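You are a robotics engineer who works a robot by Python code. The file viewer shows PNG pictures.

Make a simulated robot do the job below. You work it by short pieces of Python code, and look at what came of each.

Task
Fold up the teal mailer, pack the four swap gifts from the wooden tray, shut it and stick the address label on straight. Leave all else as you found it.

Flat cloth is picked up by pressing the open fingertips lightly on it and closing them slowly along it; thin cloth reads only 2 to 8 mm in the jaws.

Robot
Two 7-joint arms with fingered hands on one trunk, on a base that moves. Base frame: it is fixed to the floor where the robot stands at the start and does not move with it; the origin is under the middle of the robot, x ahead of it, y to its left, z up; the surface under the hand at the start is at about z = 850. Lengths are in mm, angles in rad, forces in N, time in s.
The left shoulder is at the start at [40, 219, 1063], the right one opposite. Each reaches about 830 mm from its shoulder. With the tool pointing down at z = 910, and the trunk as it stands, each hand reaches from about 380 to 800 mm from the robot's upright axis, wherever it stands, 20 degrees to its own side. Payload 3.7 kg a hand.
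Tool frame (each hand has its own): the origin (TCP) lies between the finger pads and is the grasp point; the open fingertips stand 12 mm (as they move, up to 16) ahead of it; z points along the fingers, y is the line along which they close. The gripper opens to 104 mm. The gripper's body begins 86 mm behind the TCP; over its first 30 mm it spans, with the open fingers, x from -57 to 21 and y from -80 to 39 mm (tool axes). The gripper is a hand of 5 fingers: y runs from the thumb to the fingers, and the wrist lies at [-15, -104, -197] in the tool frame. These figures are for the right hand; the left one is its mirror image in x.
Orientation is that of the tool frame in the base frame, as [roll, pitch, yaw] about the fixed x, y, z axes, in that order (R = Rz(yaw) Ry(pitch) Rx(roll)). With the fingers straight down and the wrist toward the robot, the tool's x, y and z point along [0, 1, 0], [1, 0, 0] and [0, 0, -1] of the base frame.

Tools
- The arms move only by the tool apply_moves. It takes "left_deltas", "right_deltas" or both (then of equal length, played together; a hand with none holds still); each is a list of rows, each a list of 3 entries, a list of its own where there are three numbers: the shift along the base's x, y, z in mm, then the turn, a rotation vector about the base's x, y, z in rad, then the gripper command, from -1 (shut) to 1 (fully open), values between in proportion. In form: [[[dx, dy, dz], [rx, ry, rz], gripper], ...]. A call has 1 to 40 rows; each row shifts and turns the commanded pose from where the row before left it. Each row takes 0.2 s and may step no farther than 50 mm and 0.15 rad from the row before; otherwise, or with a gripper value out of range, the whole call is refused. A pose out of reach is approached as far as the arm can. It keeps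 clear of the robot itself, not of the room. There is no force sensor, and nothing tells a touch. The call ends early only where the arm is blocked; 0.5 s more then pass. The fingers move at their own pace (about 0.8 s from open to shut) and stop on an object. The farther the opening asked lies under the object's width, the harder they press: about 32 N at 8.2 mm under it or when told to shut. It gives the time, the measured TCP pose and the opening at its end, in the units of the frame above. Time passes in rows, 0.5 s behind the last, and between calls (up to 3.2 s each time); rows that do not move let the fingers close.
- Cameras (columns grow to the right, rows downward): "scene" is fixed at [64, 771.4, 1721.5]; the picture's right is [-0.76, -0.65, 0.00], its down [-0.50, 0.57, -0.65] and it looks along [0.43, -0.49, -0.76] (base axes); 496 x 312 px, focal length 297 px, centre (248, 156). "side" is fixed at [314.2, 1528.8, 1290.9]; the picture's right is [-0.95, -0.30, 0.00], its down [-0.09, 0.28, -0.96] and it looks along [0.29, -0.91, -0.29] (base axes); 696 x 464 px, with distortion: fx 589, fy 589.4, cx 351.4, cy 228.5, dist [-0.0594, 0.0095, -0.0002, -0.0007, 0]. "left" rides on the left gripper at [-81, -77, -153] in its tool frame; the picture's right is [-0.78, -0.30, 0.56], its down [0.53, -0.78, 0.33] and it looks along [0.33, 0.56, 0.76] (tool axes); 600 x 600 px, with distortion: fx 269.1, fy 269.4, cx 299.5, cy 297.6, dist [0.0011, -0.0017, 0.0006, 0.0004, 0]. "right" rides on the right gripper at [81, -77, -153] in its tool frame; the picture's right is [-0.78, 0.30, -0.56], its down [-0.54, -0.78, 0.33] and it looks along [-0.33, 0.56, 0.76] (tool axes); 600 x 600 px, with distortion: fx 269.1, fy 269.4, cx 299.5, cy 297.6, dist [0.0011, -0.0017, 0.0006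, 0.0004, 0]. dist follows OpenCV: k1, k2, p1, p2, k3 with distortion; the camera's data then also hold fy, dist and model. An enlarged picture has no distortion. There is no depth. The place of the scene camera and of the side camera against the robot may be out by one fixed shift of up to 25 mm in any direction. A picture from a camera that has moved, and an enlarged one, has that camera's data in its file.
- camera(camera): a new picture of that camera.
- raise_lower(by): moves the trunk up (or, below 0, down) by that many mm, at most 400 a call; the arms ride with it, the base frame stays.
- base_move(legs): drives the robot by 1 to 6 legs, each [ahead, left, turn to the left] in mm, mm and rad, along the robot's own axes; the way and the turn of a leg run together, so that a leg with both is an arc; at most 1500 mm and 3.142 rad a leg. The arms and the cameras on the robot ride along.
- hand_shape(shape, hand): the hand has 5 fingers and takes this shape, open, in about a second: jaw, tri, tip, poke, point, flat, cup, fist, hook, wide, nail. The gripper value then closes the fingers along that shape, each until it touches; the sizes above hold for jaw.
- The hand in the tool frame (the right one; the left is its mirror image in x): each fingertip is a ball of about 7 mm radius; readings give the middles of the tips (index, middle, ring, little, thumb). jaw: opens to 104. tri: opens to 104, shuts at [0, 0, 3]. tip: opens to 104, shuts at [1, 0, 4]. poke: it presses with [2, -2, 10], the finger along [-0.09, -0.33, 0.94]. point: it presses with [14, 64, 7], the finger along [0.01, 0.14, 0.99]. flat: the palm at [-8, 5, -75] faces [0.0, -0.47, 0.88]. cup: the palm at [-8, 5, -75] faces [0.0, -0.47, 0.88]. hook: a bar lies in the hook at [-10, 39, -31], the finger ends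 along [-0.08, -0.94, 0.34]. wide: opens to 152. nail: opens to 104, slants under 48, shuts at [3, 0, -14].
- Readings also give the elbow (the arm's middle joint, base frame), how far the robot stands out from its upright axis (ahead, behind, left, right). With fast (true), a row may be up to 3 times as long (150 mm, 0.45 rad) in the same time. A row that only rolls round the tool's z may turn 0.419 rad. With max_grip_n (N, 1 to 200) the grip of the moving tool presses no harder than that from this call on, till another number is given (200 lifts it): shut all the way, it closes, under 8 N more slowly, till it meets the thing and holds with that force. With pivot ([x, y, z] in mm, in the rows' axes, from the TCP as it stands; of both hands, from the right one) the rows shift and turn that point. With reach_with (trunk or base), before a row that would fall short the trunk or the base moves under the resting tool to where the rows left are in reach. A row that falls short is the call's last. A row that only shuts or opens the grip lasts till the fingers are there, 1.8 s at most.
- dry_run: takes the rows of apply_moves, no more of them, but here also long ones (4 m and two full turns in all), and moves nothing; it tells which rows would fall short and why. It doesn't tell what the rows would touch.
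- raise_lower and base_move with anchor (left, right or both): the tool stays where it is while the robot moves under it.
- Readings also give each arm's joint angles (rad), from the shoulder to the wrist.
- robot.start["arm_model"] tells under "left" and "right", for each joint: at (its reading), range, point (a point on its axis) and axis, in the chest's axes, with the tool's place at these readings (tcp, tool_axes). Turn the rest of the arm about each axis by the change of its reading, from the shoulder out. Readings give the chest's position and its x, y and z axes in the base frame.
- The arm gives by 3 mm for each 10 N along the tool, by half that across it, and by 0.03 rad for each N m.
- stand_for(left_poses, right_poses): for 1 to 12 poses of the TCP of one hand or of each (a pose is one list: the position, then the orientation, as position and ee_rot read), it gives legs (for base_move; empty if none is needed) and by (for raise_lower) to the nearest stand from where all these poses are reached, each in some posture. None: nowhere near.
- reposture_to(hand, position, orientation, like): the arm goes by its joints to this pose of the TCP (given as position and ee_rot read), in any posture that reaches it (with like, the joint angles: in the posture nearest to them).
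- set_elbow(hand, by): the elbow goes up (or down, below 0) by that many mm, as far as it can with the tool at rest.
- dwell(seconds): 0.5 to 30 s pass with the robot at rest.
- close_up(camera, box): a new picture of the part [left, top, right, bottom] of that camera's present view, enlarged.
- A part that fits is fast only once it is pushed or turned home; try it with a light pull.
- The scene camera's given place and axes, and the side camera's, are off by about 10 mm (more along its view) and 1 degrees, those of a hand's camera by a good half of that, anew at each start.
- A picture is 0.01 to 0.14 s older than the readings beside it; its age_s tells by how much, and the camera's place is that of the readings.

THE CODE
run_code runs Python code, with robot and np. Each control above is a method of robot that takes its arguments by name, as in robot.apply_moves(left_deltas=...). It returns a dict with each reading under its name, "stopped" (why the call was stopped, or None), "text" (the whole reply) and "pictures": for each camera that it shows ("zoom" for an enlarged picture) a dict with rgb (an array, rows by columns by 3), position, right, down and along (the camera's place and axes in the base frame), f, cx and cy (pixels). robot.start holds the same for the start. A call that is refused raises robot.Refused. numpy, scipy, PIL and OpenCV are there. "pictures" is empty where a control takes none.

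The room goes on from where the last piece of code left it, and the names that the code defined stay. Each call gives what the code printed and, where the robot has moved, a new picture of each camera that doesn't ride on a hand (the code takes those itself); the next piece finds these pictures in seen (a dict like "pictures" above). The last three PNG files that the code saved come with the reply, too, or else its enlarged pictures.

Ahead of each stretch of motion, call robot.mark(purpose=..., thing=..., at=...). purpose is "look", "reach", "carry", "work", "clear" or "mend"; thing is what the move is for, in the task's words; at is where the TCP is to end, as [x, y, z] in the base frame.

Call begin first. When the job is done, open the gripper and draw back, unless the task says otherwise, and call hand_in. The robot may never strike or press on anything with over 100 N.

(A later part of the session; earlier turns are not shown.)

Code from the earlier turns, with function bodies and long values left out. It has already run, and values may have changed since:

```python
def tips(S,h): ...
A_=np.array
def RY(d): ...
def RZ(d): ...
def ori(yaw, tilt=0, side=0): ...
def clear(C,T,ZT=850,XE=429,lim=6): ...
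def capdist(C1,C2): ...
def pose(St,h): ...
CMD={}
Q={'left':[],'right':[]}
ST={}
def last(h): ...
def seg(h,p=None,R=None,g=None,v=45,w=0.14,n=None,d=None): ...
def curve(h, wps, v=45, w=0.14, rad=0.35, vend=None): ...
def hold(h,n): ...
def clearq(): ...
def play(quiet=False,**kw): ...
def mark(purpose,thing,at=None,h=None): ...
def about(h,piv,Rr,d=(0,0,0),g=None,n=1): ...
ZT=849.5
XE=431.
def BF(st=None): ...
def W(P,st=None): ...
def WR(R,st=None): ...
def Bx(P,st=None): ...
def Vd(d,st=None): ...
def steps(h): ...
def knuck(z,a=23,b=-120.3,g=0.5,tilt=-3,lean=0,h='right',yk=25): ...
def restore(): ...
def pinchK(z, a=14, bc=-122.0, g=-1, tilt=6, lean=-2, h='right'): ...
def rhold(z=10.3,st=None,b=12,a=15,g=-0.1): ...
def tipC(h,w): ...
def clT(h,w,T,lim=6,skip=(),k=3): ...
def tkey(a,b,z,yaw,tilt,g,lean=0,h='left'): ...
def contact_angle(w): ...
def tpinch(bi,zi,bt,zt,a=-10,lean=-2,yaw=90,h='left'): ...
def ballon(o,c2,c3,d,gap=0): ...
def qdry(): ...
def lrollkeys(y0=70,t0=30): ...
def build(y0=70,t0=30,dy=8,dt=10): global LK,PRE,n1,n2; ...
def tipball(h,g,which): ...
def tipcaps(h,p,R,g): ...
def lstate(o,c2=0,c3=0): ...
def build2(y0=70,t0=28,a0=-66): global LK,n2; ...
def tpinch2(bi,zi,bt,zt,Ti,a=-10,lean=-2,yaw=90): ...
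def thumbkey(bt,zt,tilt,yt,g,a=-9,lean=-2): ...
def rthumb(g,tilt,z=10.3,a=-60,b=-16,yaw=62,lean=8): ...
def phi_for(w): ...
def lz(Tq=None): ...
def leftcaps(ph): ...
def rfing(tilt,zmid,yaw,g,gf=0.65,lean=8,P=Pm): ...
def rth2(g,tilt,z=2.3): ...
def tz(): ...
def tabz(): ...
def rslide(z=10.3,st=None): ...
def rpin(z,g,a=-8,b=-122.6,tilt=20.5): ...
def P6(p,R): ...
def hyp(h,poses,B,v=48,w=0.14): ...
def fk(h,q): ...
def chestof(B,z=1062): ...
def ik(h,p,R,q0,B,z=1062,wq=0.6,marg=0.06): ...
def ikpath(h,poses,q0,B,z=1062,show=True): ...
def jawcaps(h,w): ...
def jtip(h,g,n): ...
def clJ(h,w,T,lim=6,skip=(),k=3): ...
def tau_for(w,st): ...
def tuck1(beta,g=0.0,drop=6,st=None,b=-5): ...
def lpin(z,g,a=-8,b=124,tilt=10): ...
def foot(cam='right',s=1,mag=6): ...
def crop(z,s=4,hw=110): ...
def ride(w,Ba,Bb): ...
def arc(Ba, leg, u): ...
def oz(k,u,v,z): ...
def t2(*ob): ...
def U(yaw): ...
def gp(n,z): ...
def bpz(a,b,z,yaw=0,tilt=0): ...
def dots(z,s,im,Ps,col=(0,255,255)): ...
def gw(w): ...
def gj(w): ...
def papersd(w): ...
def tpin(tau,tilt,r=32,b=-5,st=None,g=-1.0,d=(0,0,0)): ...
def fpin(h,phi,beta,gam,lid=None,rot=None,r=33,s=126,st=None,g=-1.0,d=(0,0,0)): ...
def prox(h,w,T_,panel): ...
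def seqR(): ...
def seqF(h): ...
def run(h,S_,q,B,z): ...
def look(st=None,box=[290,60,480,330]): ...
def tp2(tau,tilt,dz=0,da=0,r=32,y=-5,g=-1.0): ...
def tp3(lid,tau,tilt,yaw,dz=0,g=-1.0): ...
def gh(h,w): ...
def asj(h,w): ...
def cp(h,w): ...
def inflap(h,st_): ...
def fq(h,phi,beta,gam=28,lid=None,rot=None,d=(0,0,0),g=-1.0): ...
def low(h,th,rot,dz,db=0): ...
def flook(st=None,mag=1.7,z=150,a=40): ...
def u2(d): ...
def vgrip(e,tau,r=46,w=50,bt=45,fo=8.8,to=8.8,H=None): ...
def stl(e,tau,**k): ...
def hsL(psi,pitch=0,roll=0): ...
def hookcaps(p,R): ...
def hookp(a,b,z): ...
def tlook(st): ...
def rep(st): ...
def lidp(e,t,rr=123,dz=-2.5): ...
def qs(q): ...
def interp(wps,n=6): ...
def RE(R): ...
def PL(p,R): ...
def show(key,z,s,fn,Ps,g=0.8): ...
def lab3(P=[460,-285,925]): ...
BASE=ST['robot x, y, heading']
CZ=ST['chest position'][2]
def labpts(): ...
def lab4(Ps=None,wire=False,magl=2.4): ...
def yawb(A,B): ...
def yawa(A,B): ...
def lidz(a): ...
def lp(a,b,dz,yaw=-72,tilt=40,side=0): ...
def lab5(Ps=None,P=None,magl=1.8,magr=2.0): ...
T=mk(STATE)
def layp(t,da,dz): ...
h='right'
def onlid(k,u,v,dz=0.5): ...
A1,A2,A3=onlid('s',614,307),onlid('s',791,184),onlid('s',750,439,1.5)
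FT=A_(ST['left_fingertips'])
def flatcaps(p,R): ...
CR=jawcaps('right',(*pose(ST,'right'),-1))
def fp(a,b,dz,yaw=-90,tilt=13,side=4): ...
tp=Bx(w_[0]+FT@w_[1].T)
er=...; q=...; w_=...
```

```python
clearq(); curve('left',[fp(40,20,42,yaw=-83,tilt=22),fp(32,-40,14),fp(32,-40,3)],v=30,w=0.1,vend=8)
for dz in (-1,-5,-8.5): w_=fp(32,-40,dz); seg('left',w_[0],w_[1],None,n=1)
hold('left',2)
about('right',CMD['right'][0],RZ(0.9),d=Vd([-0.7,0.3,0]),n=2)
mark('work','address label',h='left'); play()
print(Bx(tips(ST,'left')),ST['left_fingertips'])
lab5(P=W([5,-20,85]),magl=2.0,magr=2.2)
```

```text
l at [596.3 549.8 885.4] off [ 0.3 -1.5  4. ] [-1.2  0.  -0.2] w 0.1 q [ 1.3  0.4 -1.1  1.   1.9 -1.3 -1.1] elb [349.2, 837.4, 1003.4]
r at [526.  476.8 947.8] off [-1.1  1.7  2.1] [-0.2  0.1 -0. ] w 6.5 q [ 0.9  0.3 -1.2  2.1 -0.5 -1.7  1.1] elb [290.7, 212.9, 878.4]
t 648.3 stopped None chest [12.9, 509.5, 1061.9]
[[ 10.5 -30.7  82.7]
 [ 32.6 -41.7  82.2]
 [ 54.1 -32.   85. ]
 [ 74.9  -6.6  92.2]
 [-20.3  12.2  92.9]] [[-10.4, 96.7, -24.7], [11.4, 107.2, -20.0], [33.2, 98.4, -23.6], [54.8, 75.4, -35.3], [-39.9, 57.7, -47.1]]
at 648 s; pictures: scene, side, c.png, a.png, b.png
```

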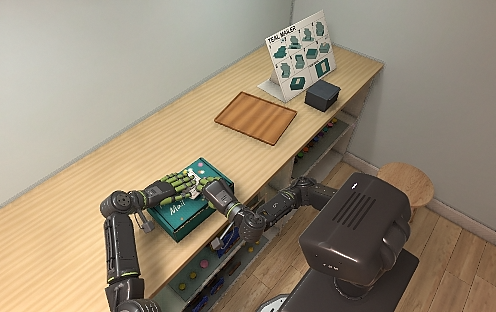

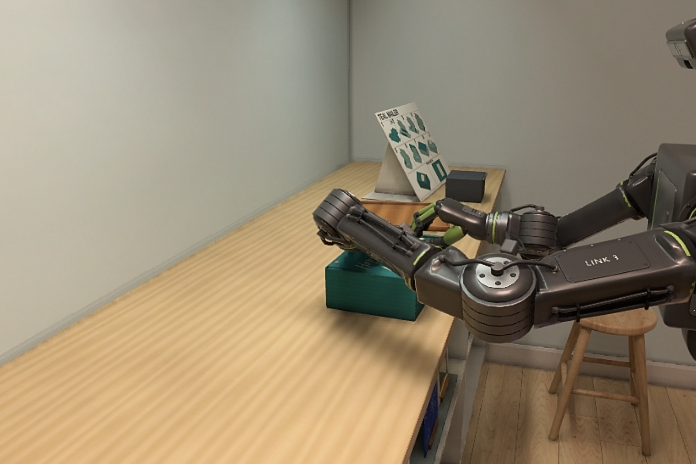

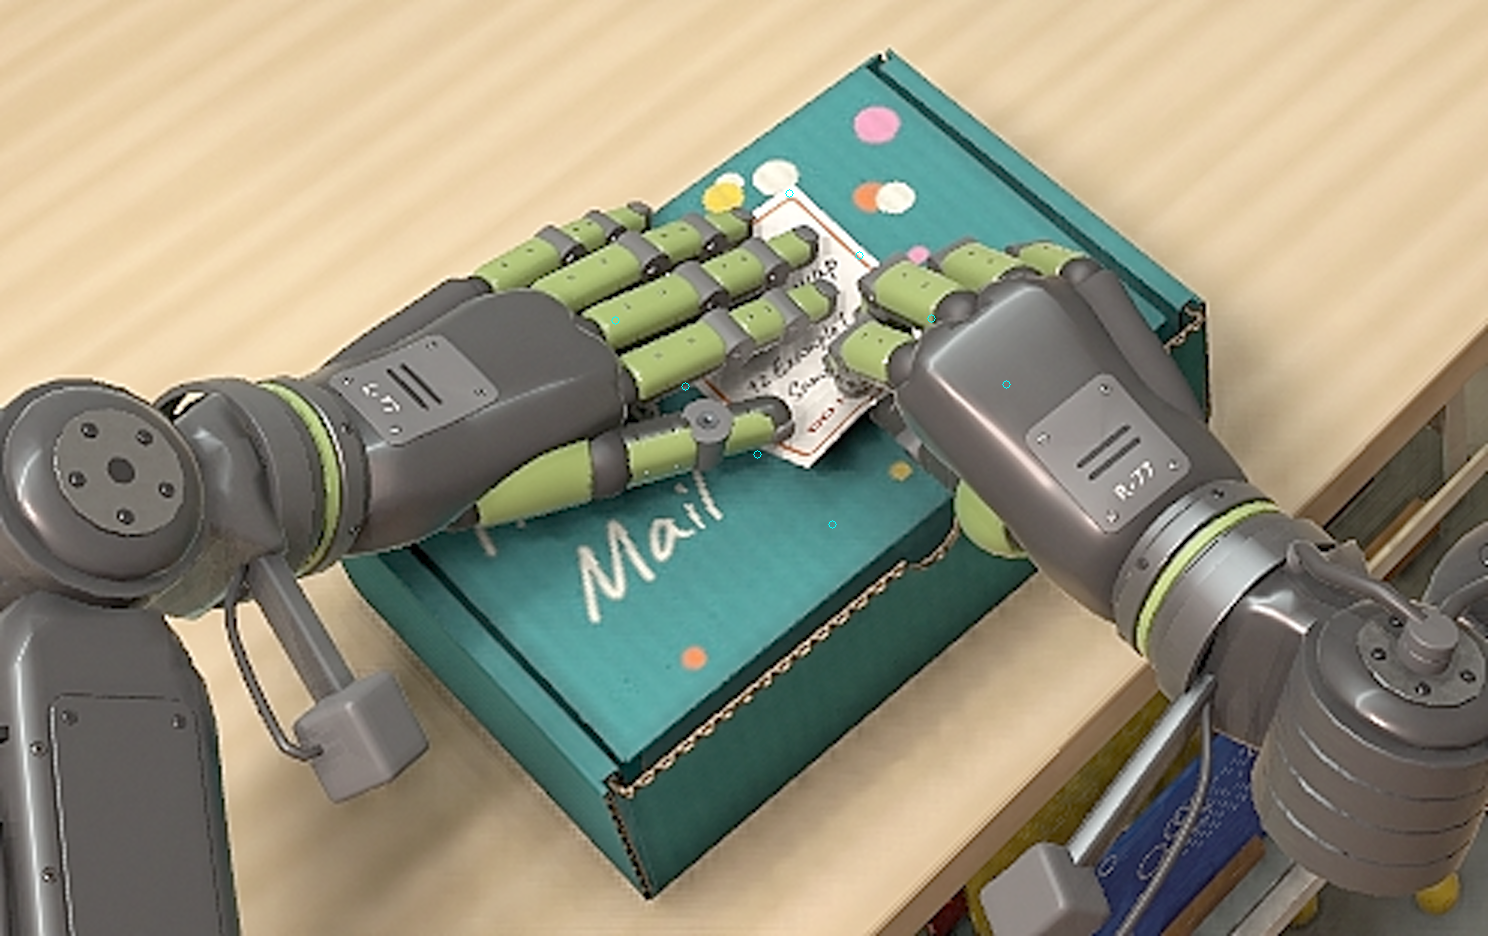

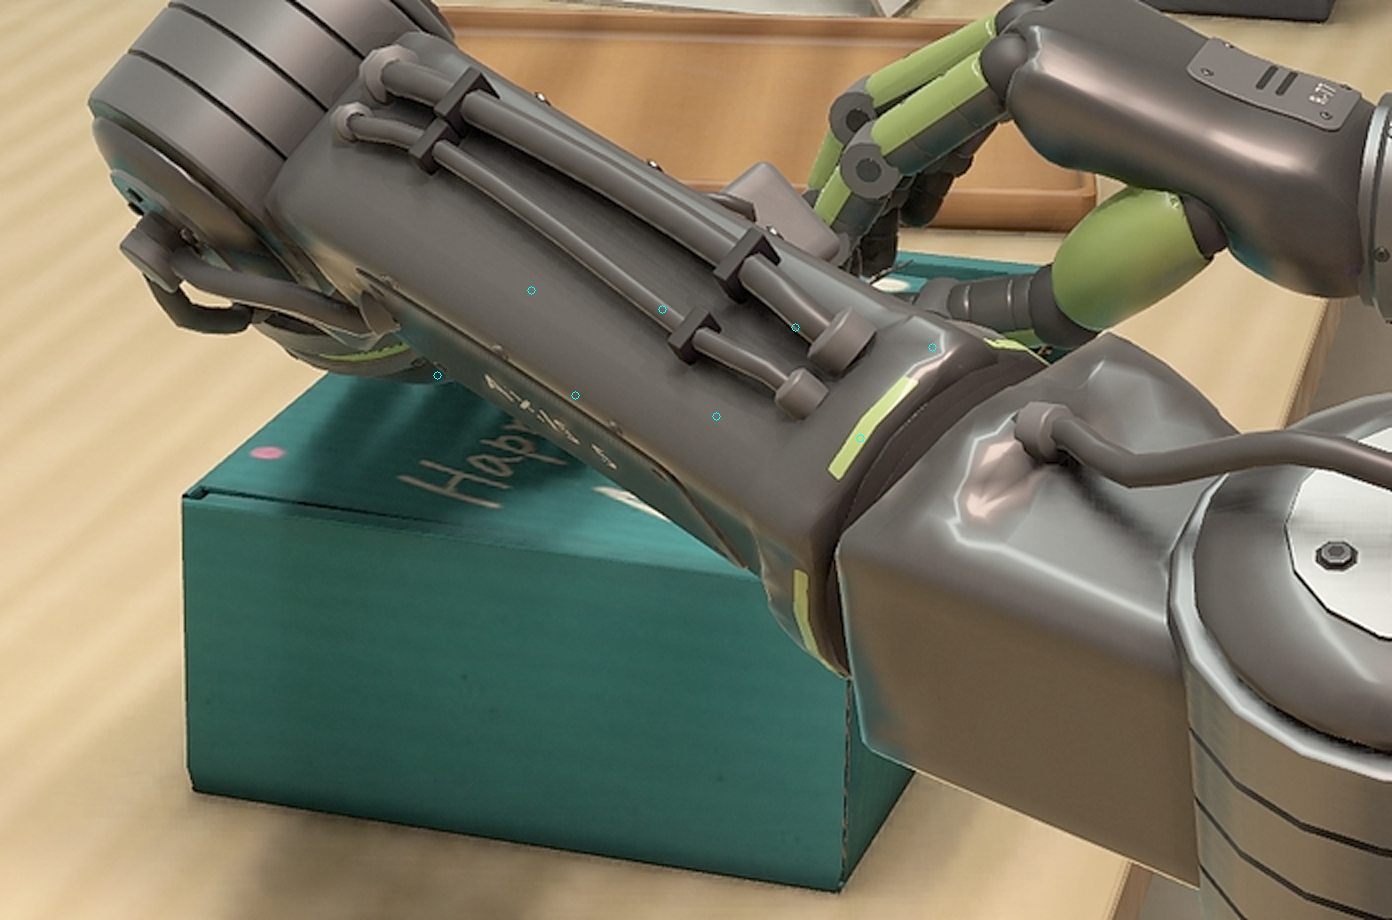

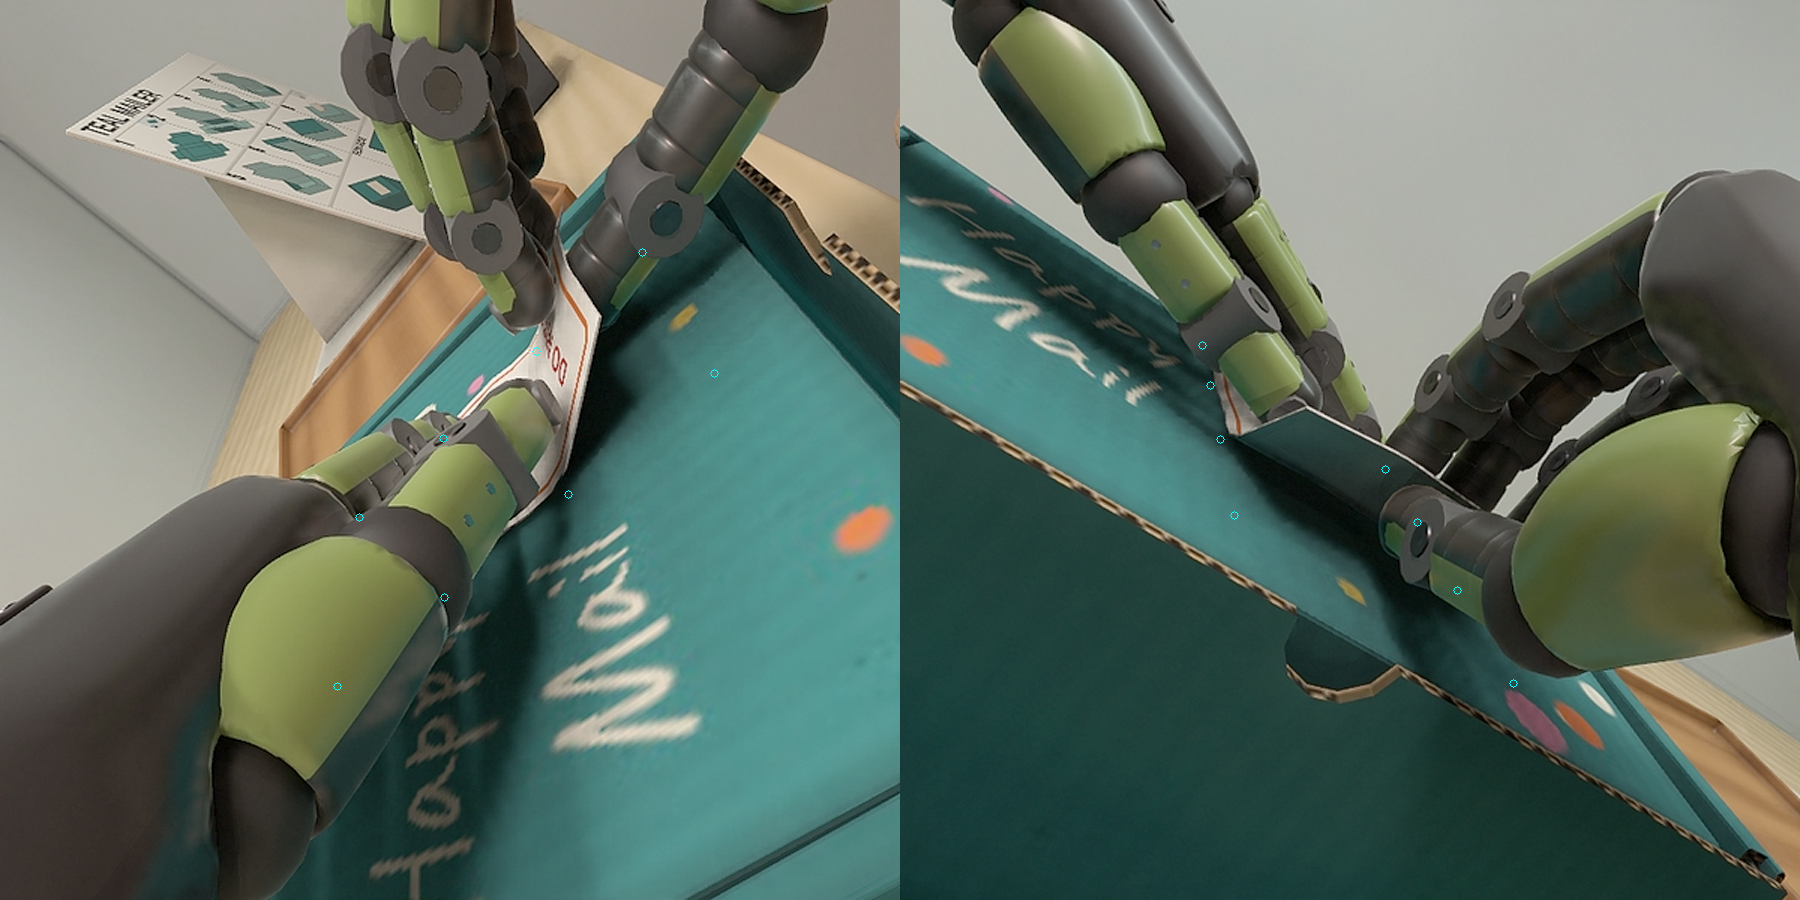

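```python
clearq(); h='left'
def addf(a,b,dz,**k): w_=fp(a,b,dz,**k); seg('left',w_[0],w_[1],None,n=1)
for dz in (-12,-15): addf(32,-40,dz,tilt=12)
hold(h,2)
for a,b,dz in [(32,-40,-5),(32,-39,5),(31,-24,9),(30,-9,6),(30,-8,-2),(30,-8,-8),(30,-8,-13),(30,-8,-17)]: addf(a,b,dz,tilt=13)
hold(h,2); print(steps(h))
mark('work','address label',h='left'); play()
print(Bx(tips(ST,'left')),ST['left_fingertips'],Bx(tips(ST,'right'))[4])
lab5(P=W([5,-20,85]),magl=2.0,magr=2.2)
```

```text
(np.float64(15.548756891723396), np.float64(0.017453292519943316))
l at [597.4 582.1 881.1] off [ 1.7 -1.3  8.3] [-2.2 -0.4 -0. ] w 0.1 q [ 1.3  0.5 -1.1  1.   2.  -1.3 -1.2] elb [337.2, 852.0, 999.7]
r at [526.  476.8 947.7] off [-1.1  1.7  2. ] [-0.2  0.1 -0. ] w 6.2 q [ 0.9  0.3 -1.2  2.1 -0.5 -1.7  1.1] elb [293.9, 211.8, 880.2]
t 651.6 stopped None chest [11.0, 509.7, 1066.5]
[[  7.3   2.6  83.1]
 [ 31.2  -9.4  83.3]
 [ 52.3   1.6  84. ]
 [ 74.   26.9  89.5]
 [-21.3  46.6  88.9]] [[-12.6, 97.4, -28.0], [11.0, 108.9, -23.2], [32.3, 98.5, -25.1], [54.8, 75.4, -35.3], [-39.9, 56.5, -47.3]] [-46.5 -18.6  91.2]
at 652 s; pictures: scene, side, c.png, a.png, b.png
```

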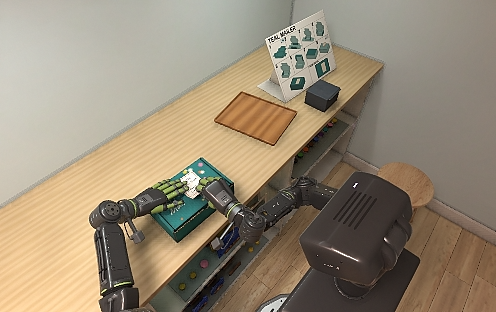

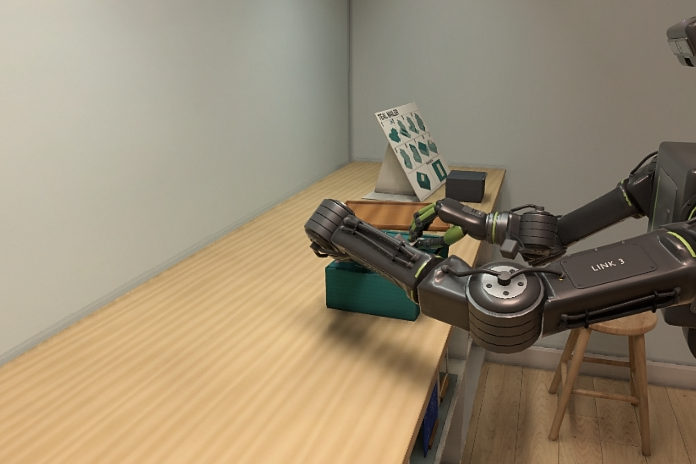

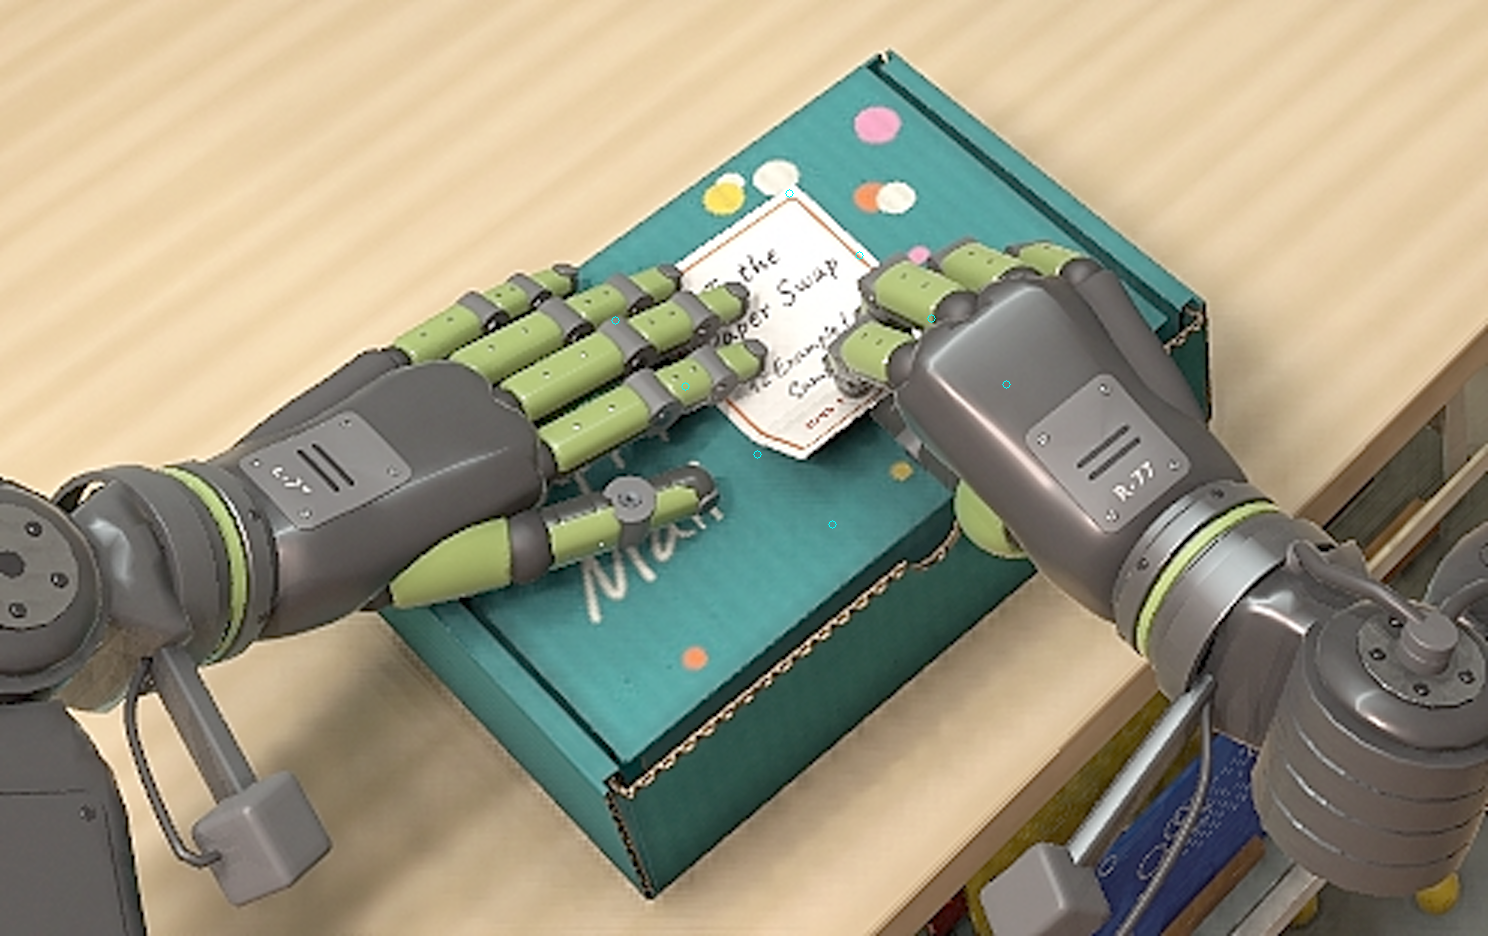

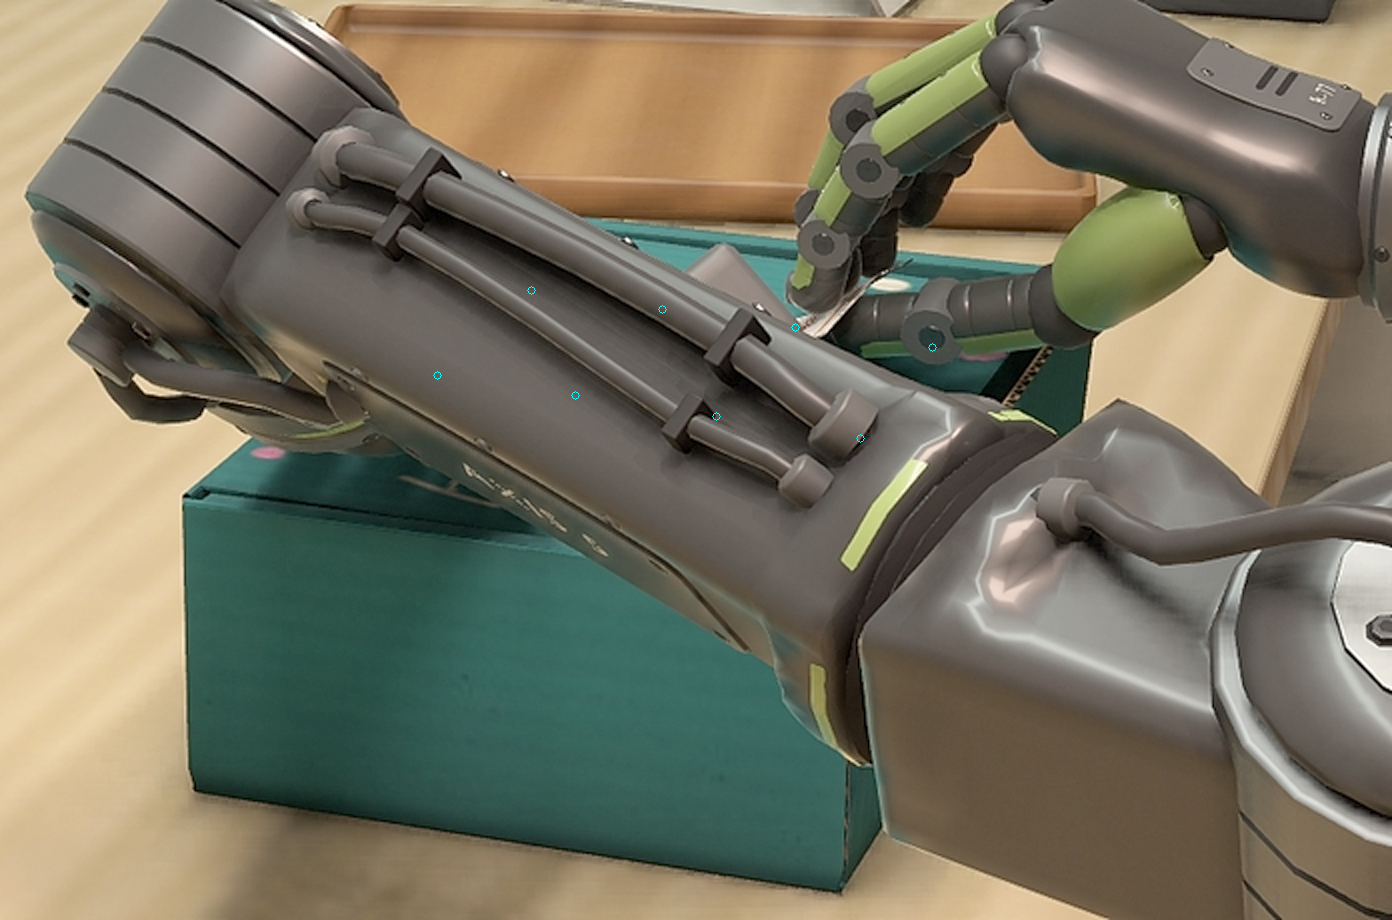

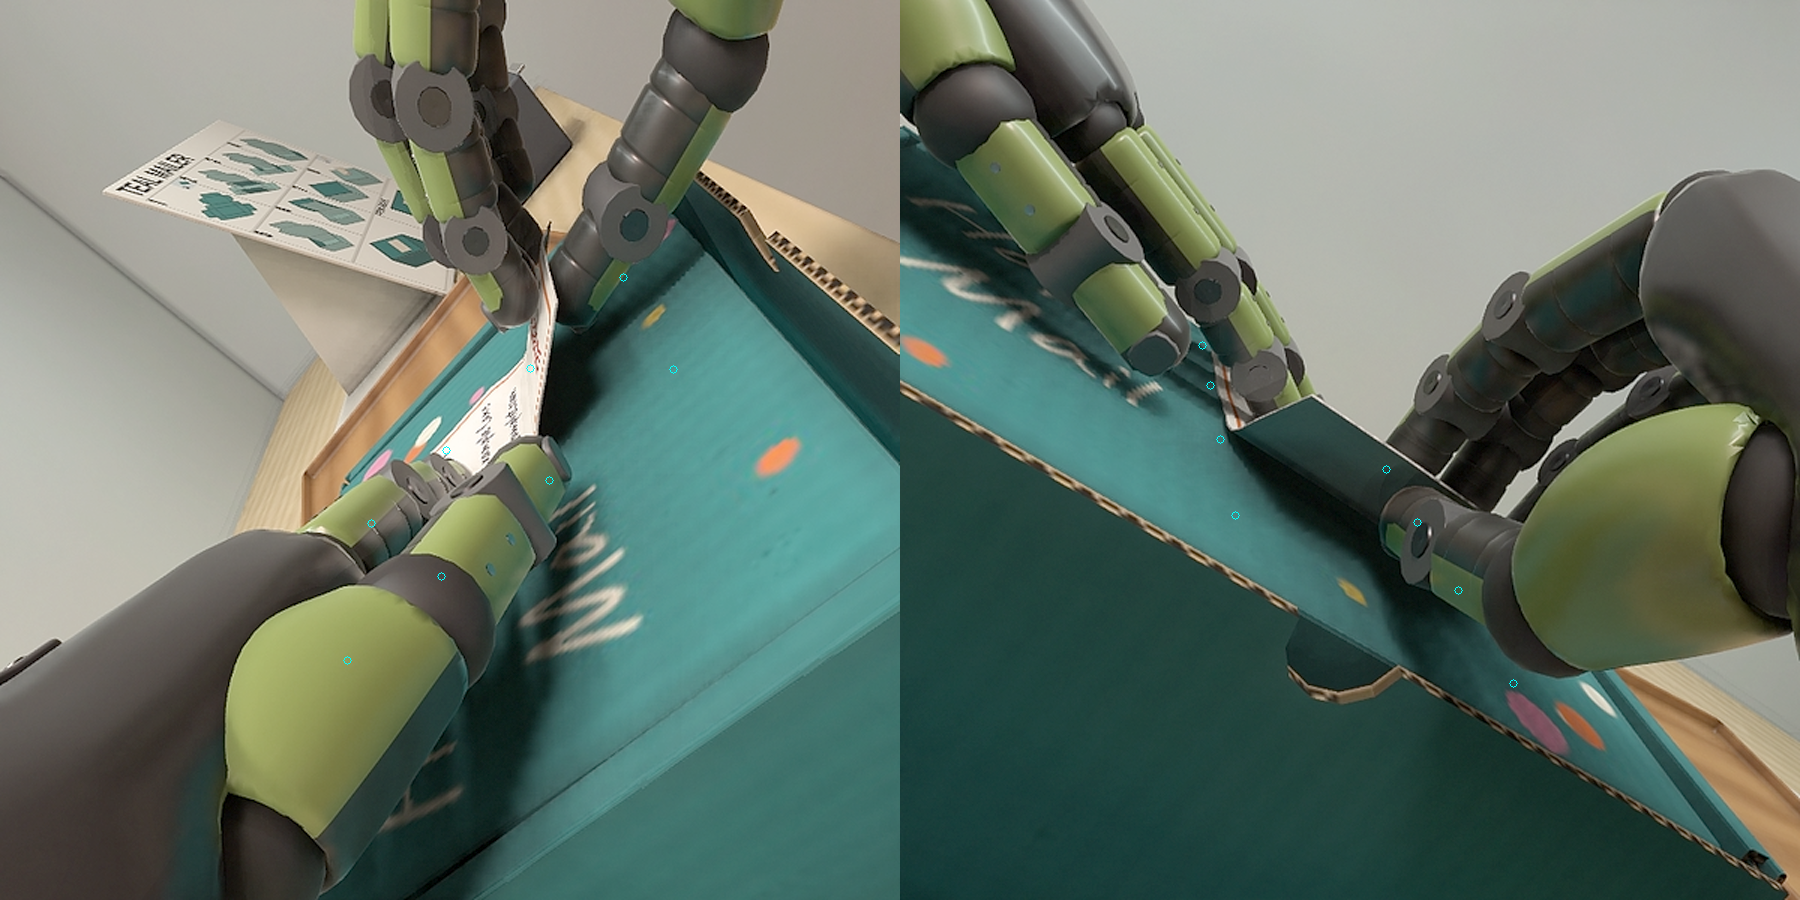

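```python
clearq(); h='right'; p,R,g=CMD[h]
for w,u in ((4,0.4),(8,0.7),(12,1.0)): seg(h,p+u*(7.7*R[:,1]-1.3*R[:,2]),R,gw(w),n=1)
hold(h,1)
p2,R2_,g2=last(h); Pc=p2+R2_@A_([0,-6.8,2.9])
about(h,Pc,WR(RY(15))@BF()[1].T,n=4)
p3,R3,g3=last(h); seg(h,p3+Vd([-5,0,0]),R3,None,n=3)
print(steps(h),[clJ(h,asj(h,w_),T,lim=40,k=1) for w_ in Q[h][::2]],qdry(),capdist(jawcaps(h,asj(h,Q[h][-4])),flatcaps(*pose(ST,'left'))))
mark('clear','address label',h='right'); play()
print(Bx(tips(ST,'right')),ST['right_fingertips'],Bx(tips(ST,'left'))[:3])
lab5(P=W([-25,-20,85]),magl=3.0,magr=3.0)
```

```text
(np.float64(3.123587680856786), np.float64(0.06544984694978735)) [[(5.7, 'thumbD', 'lid')], [(7.6, 'thumbD', 'lid')], [(8.8, 'thumb', 'lid')], [(9.4, 'thumb', 'lid')], [(9.9, 'thumb', 'lid')], [(10.0, 'thumb', 'lid')]] every row is in reach (np.float64(29.7), 'index', 'index')
l at [597.4 580.9 883.5] off [ 1.7 -2.5 10.7] [-2.7 -0.2 -0.2] w 0.1 q [ 1.3  0.5 -1.1  1.   2.  -1.3 -1.2] elb [340.8, 848.9, 1000.3]
r at [527.1 476.7 953.5] off [-0.5  1.5  1.6] [-0.3  0.2  0.1] w 13.0 q [ 1.   0.2 -1.   2.1 -0.2 -1.8  1. ] elb [306.8, 234.9, 893.3]
t 654.3 stopped None chest [10.6, 509.3, 1066.5]
[[-30.4 -13.8 108. ]
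 [-29.7 -30.2 109. ]
 [-32.4 -47.1 113.4]
 [-38.2 -61.1 125.1]
 [-52.  -19.9  93.2]] [[5.9, 11.9, 3.5], [-10.5, 13.0, 4.1], [-27.7, 13.2, 0.0], [-42.5, 15.5, -12.0], [0.0, -14.3, 2.8]] [[ 8.2  1.2 83.3]
 [31.4 -9.4 82.9]
 [52.7  1.8 85.8]]
at 654 s; pictures: scene, side, c.png, a.png, b.png
```

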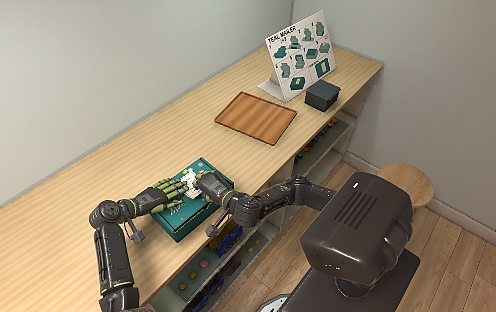

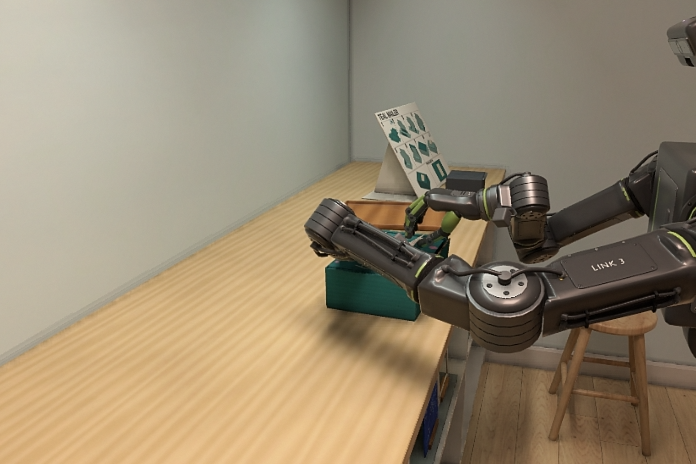

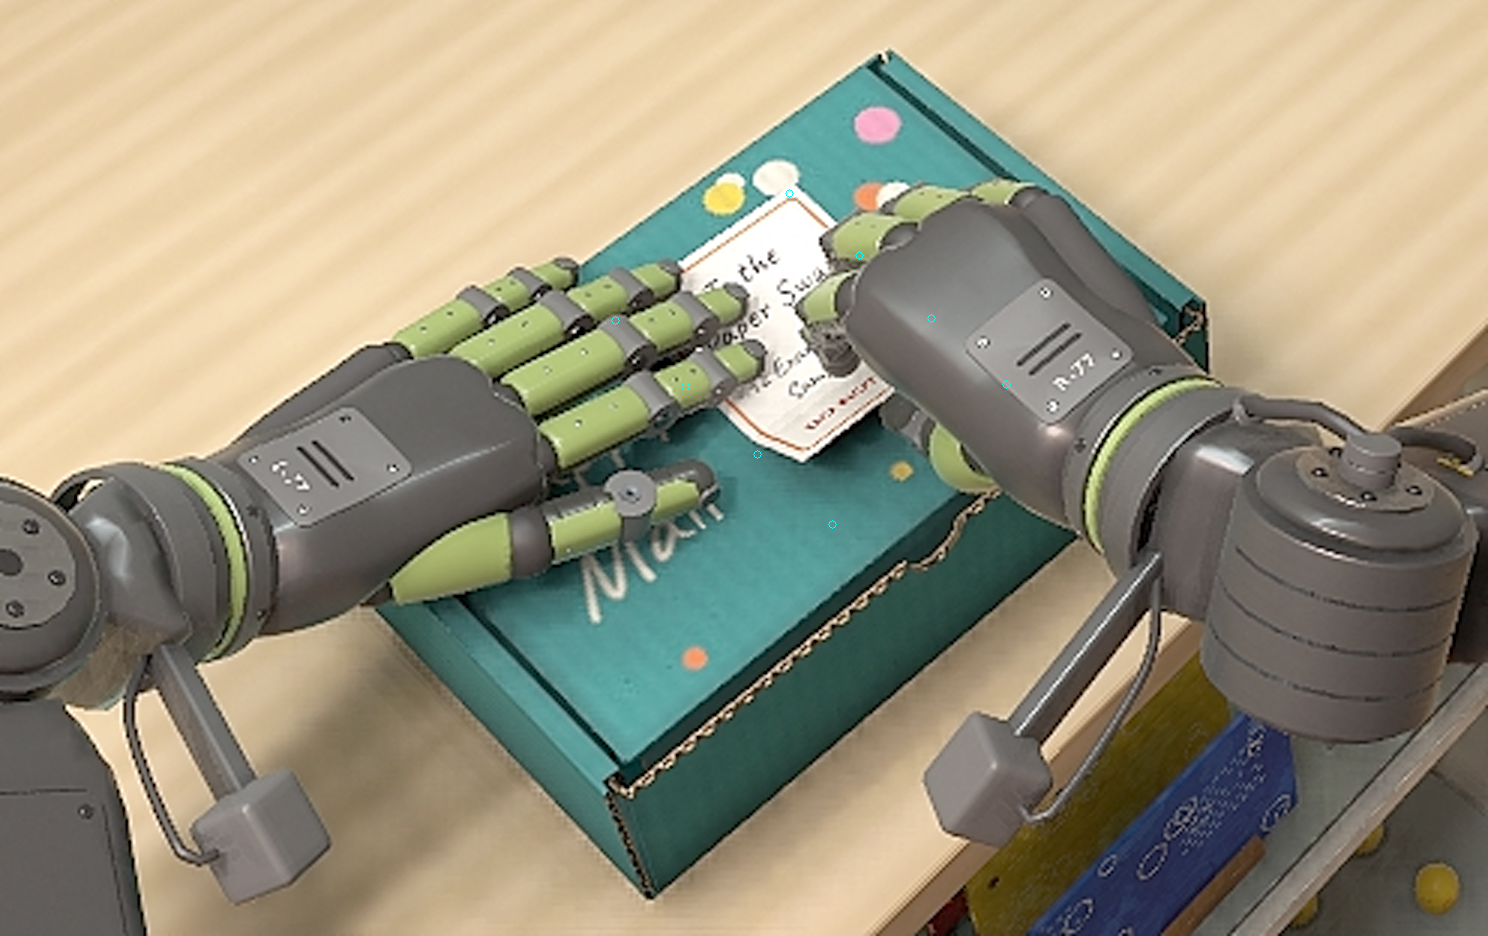

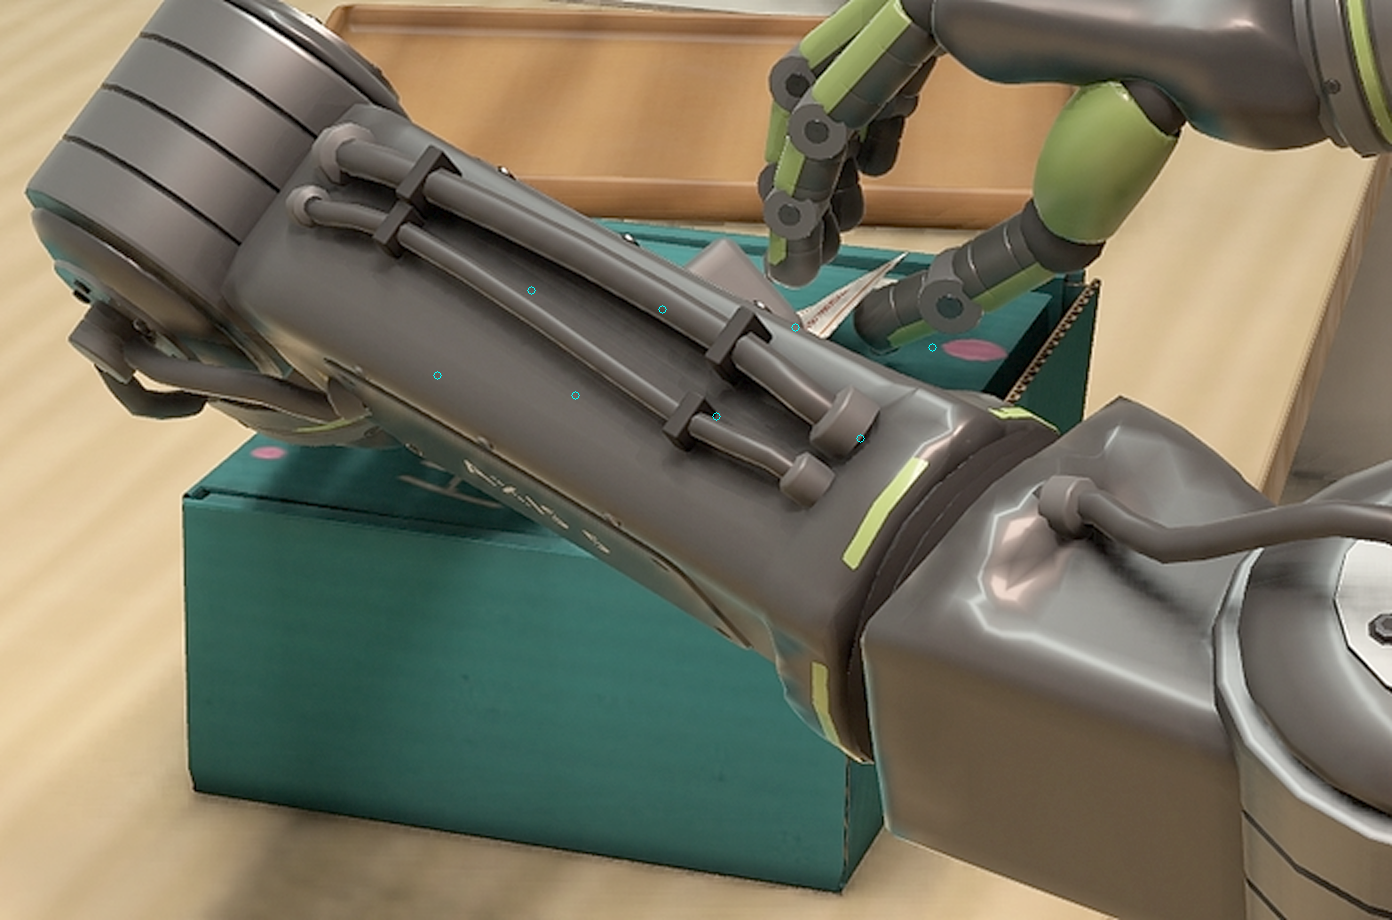

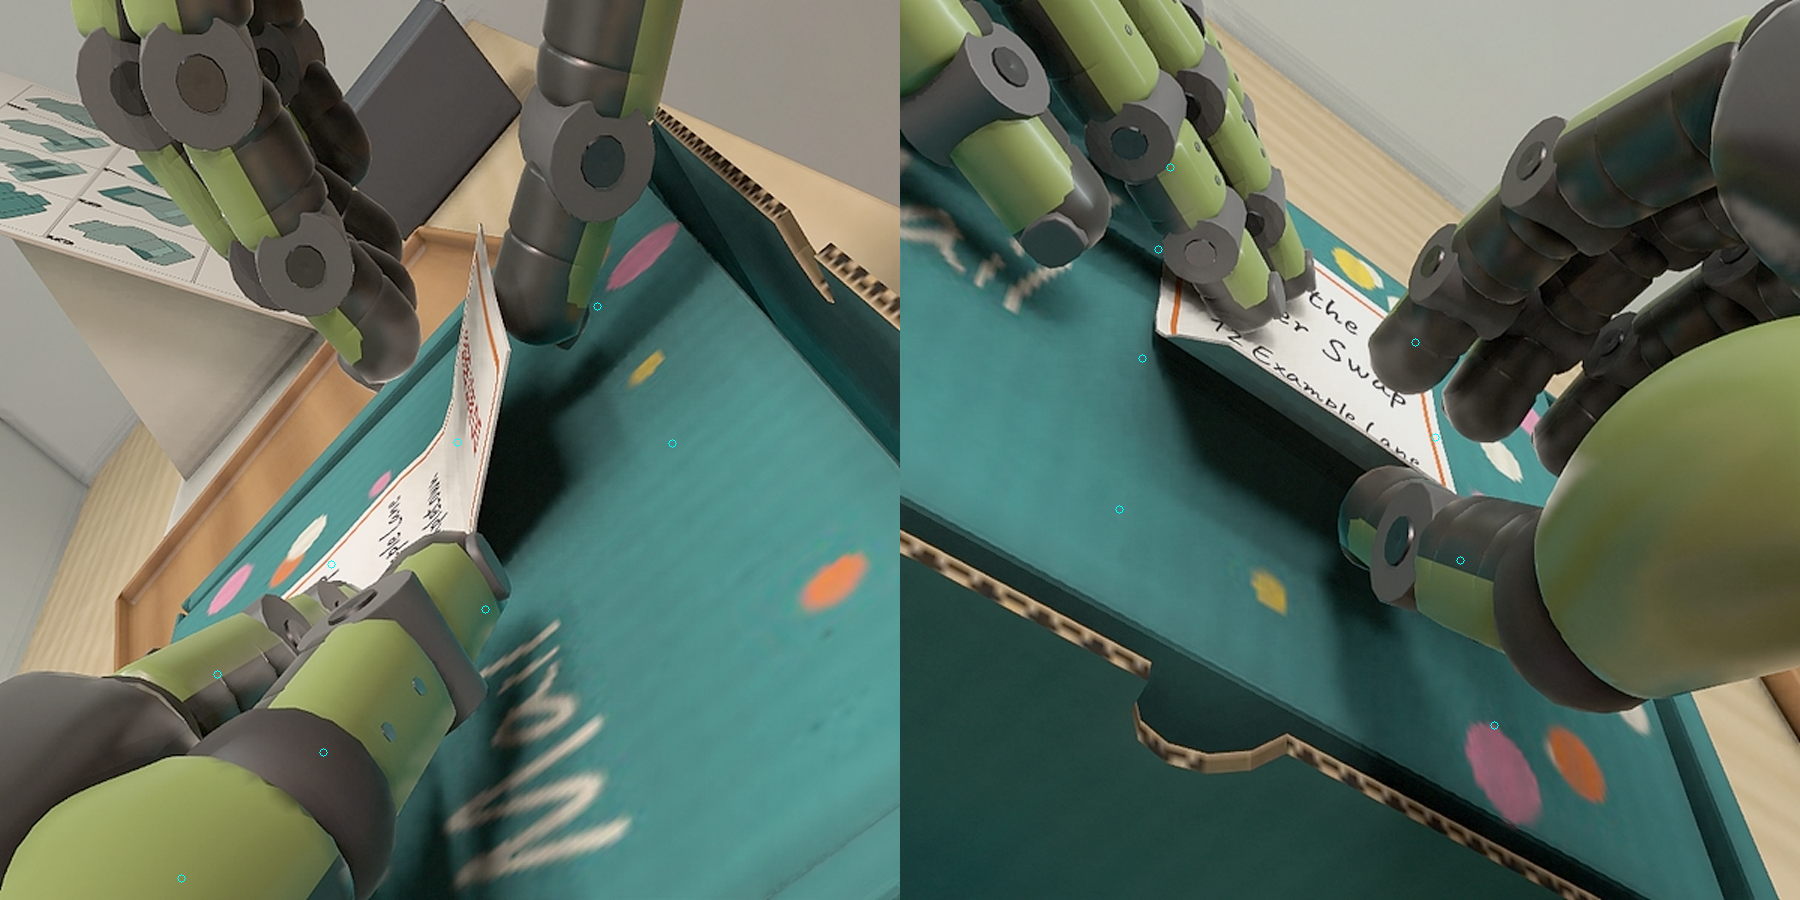

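```python
clearq(); p,R,g=CMD['right']; seg('right',p+Vd([-14,0,0]),R,None,n=4)
mark('clear','address label',h='right'); play()
print(Bx(tips(ST,'right')),Bx(tips(ST,'left'))[:3])
lab5(P=W([-35,-20,85]),magl=3.0,magr=3.0)
```

```text
l at [598.  579.6 883. ] off [ 2.3 -3.8 10.2] [-2.8 -0.4 -0.1] w 95.9 q [ 1.3  0.5 -1.1  1.   2.  -1.3 -1.2] elb [342.3, 851.5, 999.5]
r at [511.6 477.9 954.1] off [-2.   1.9  2.2] [-0.3  0.2  0.1] w 13.0 q [ 0.9  0.2 -1.   2.1 -0.3 -1.9  1. ] elb [307.1, 240.7, 892.5]
t 655.6 stopped None chest [10.5, 509.2, 1066.5]
[[-46.  -13.4 108.6]
 [-45.2 -29.8 109.6]
 [-48.  -46.7 114. ]
 [-53.7 -60.8 125.7]
 [-67.6 -19.5  93.8]] [[ 8.6  1.1 82.1]
 [32.1 -9.6 81.3]
 [53.3  0.7 85.5]]
at 656 s; pictures: scene, side, c.png, a.png, b.png
```

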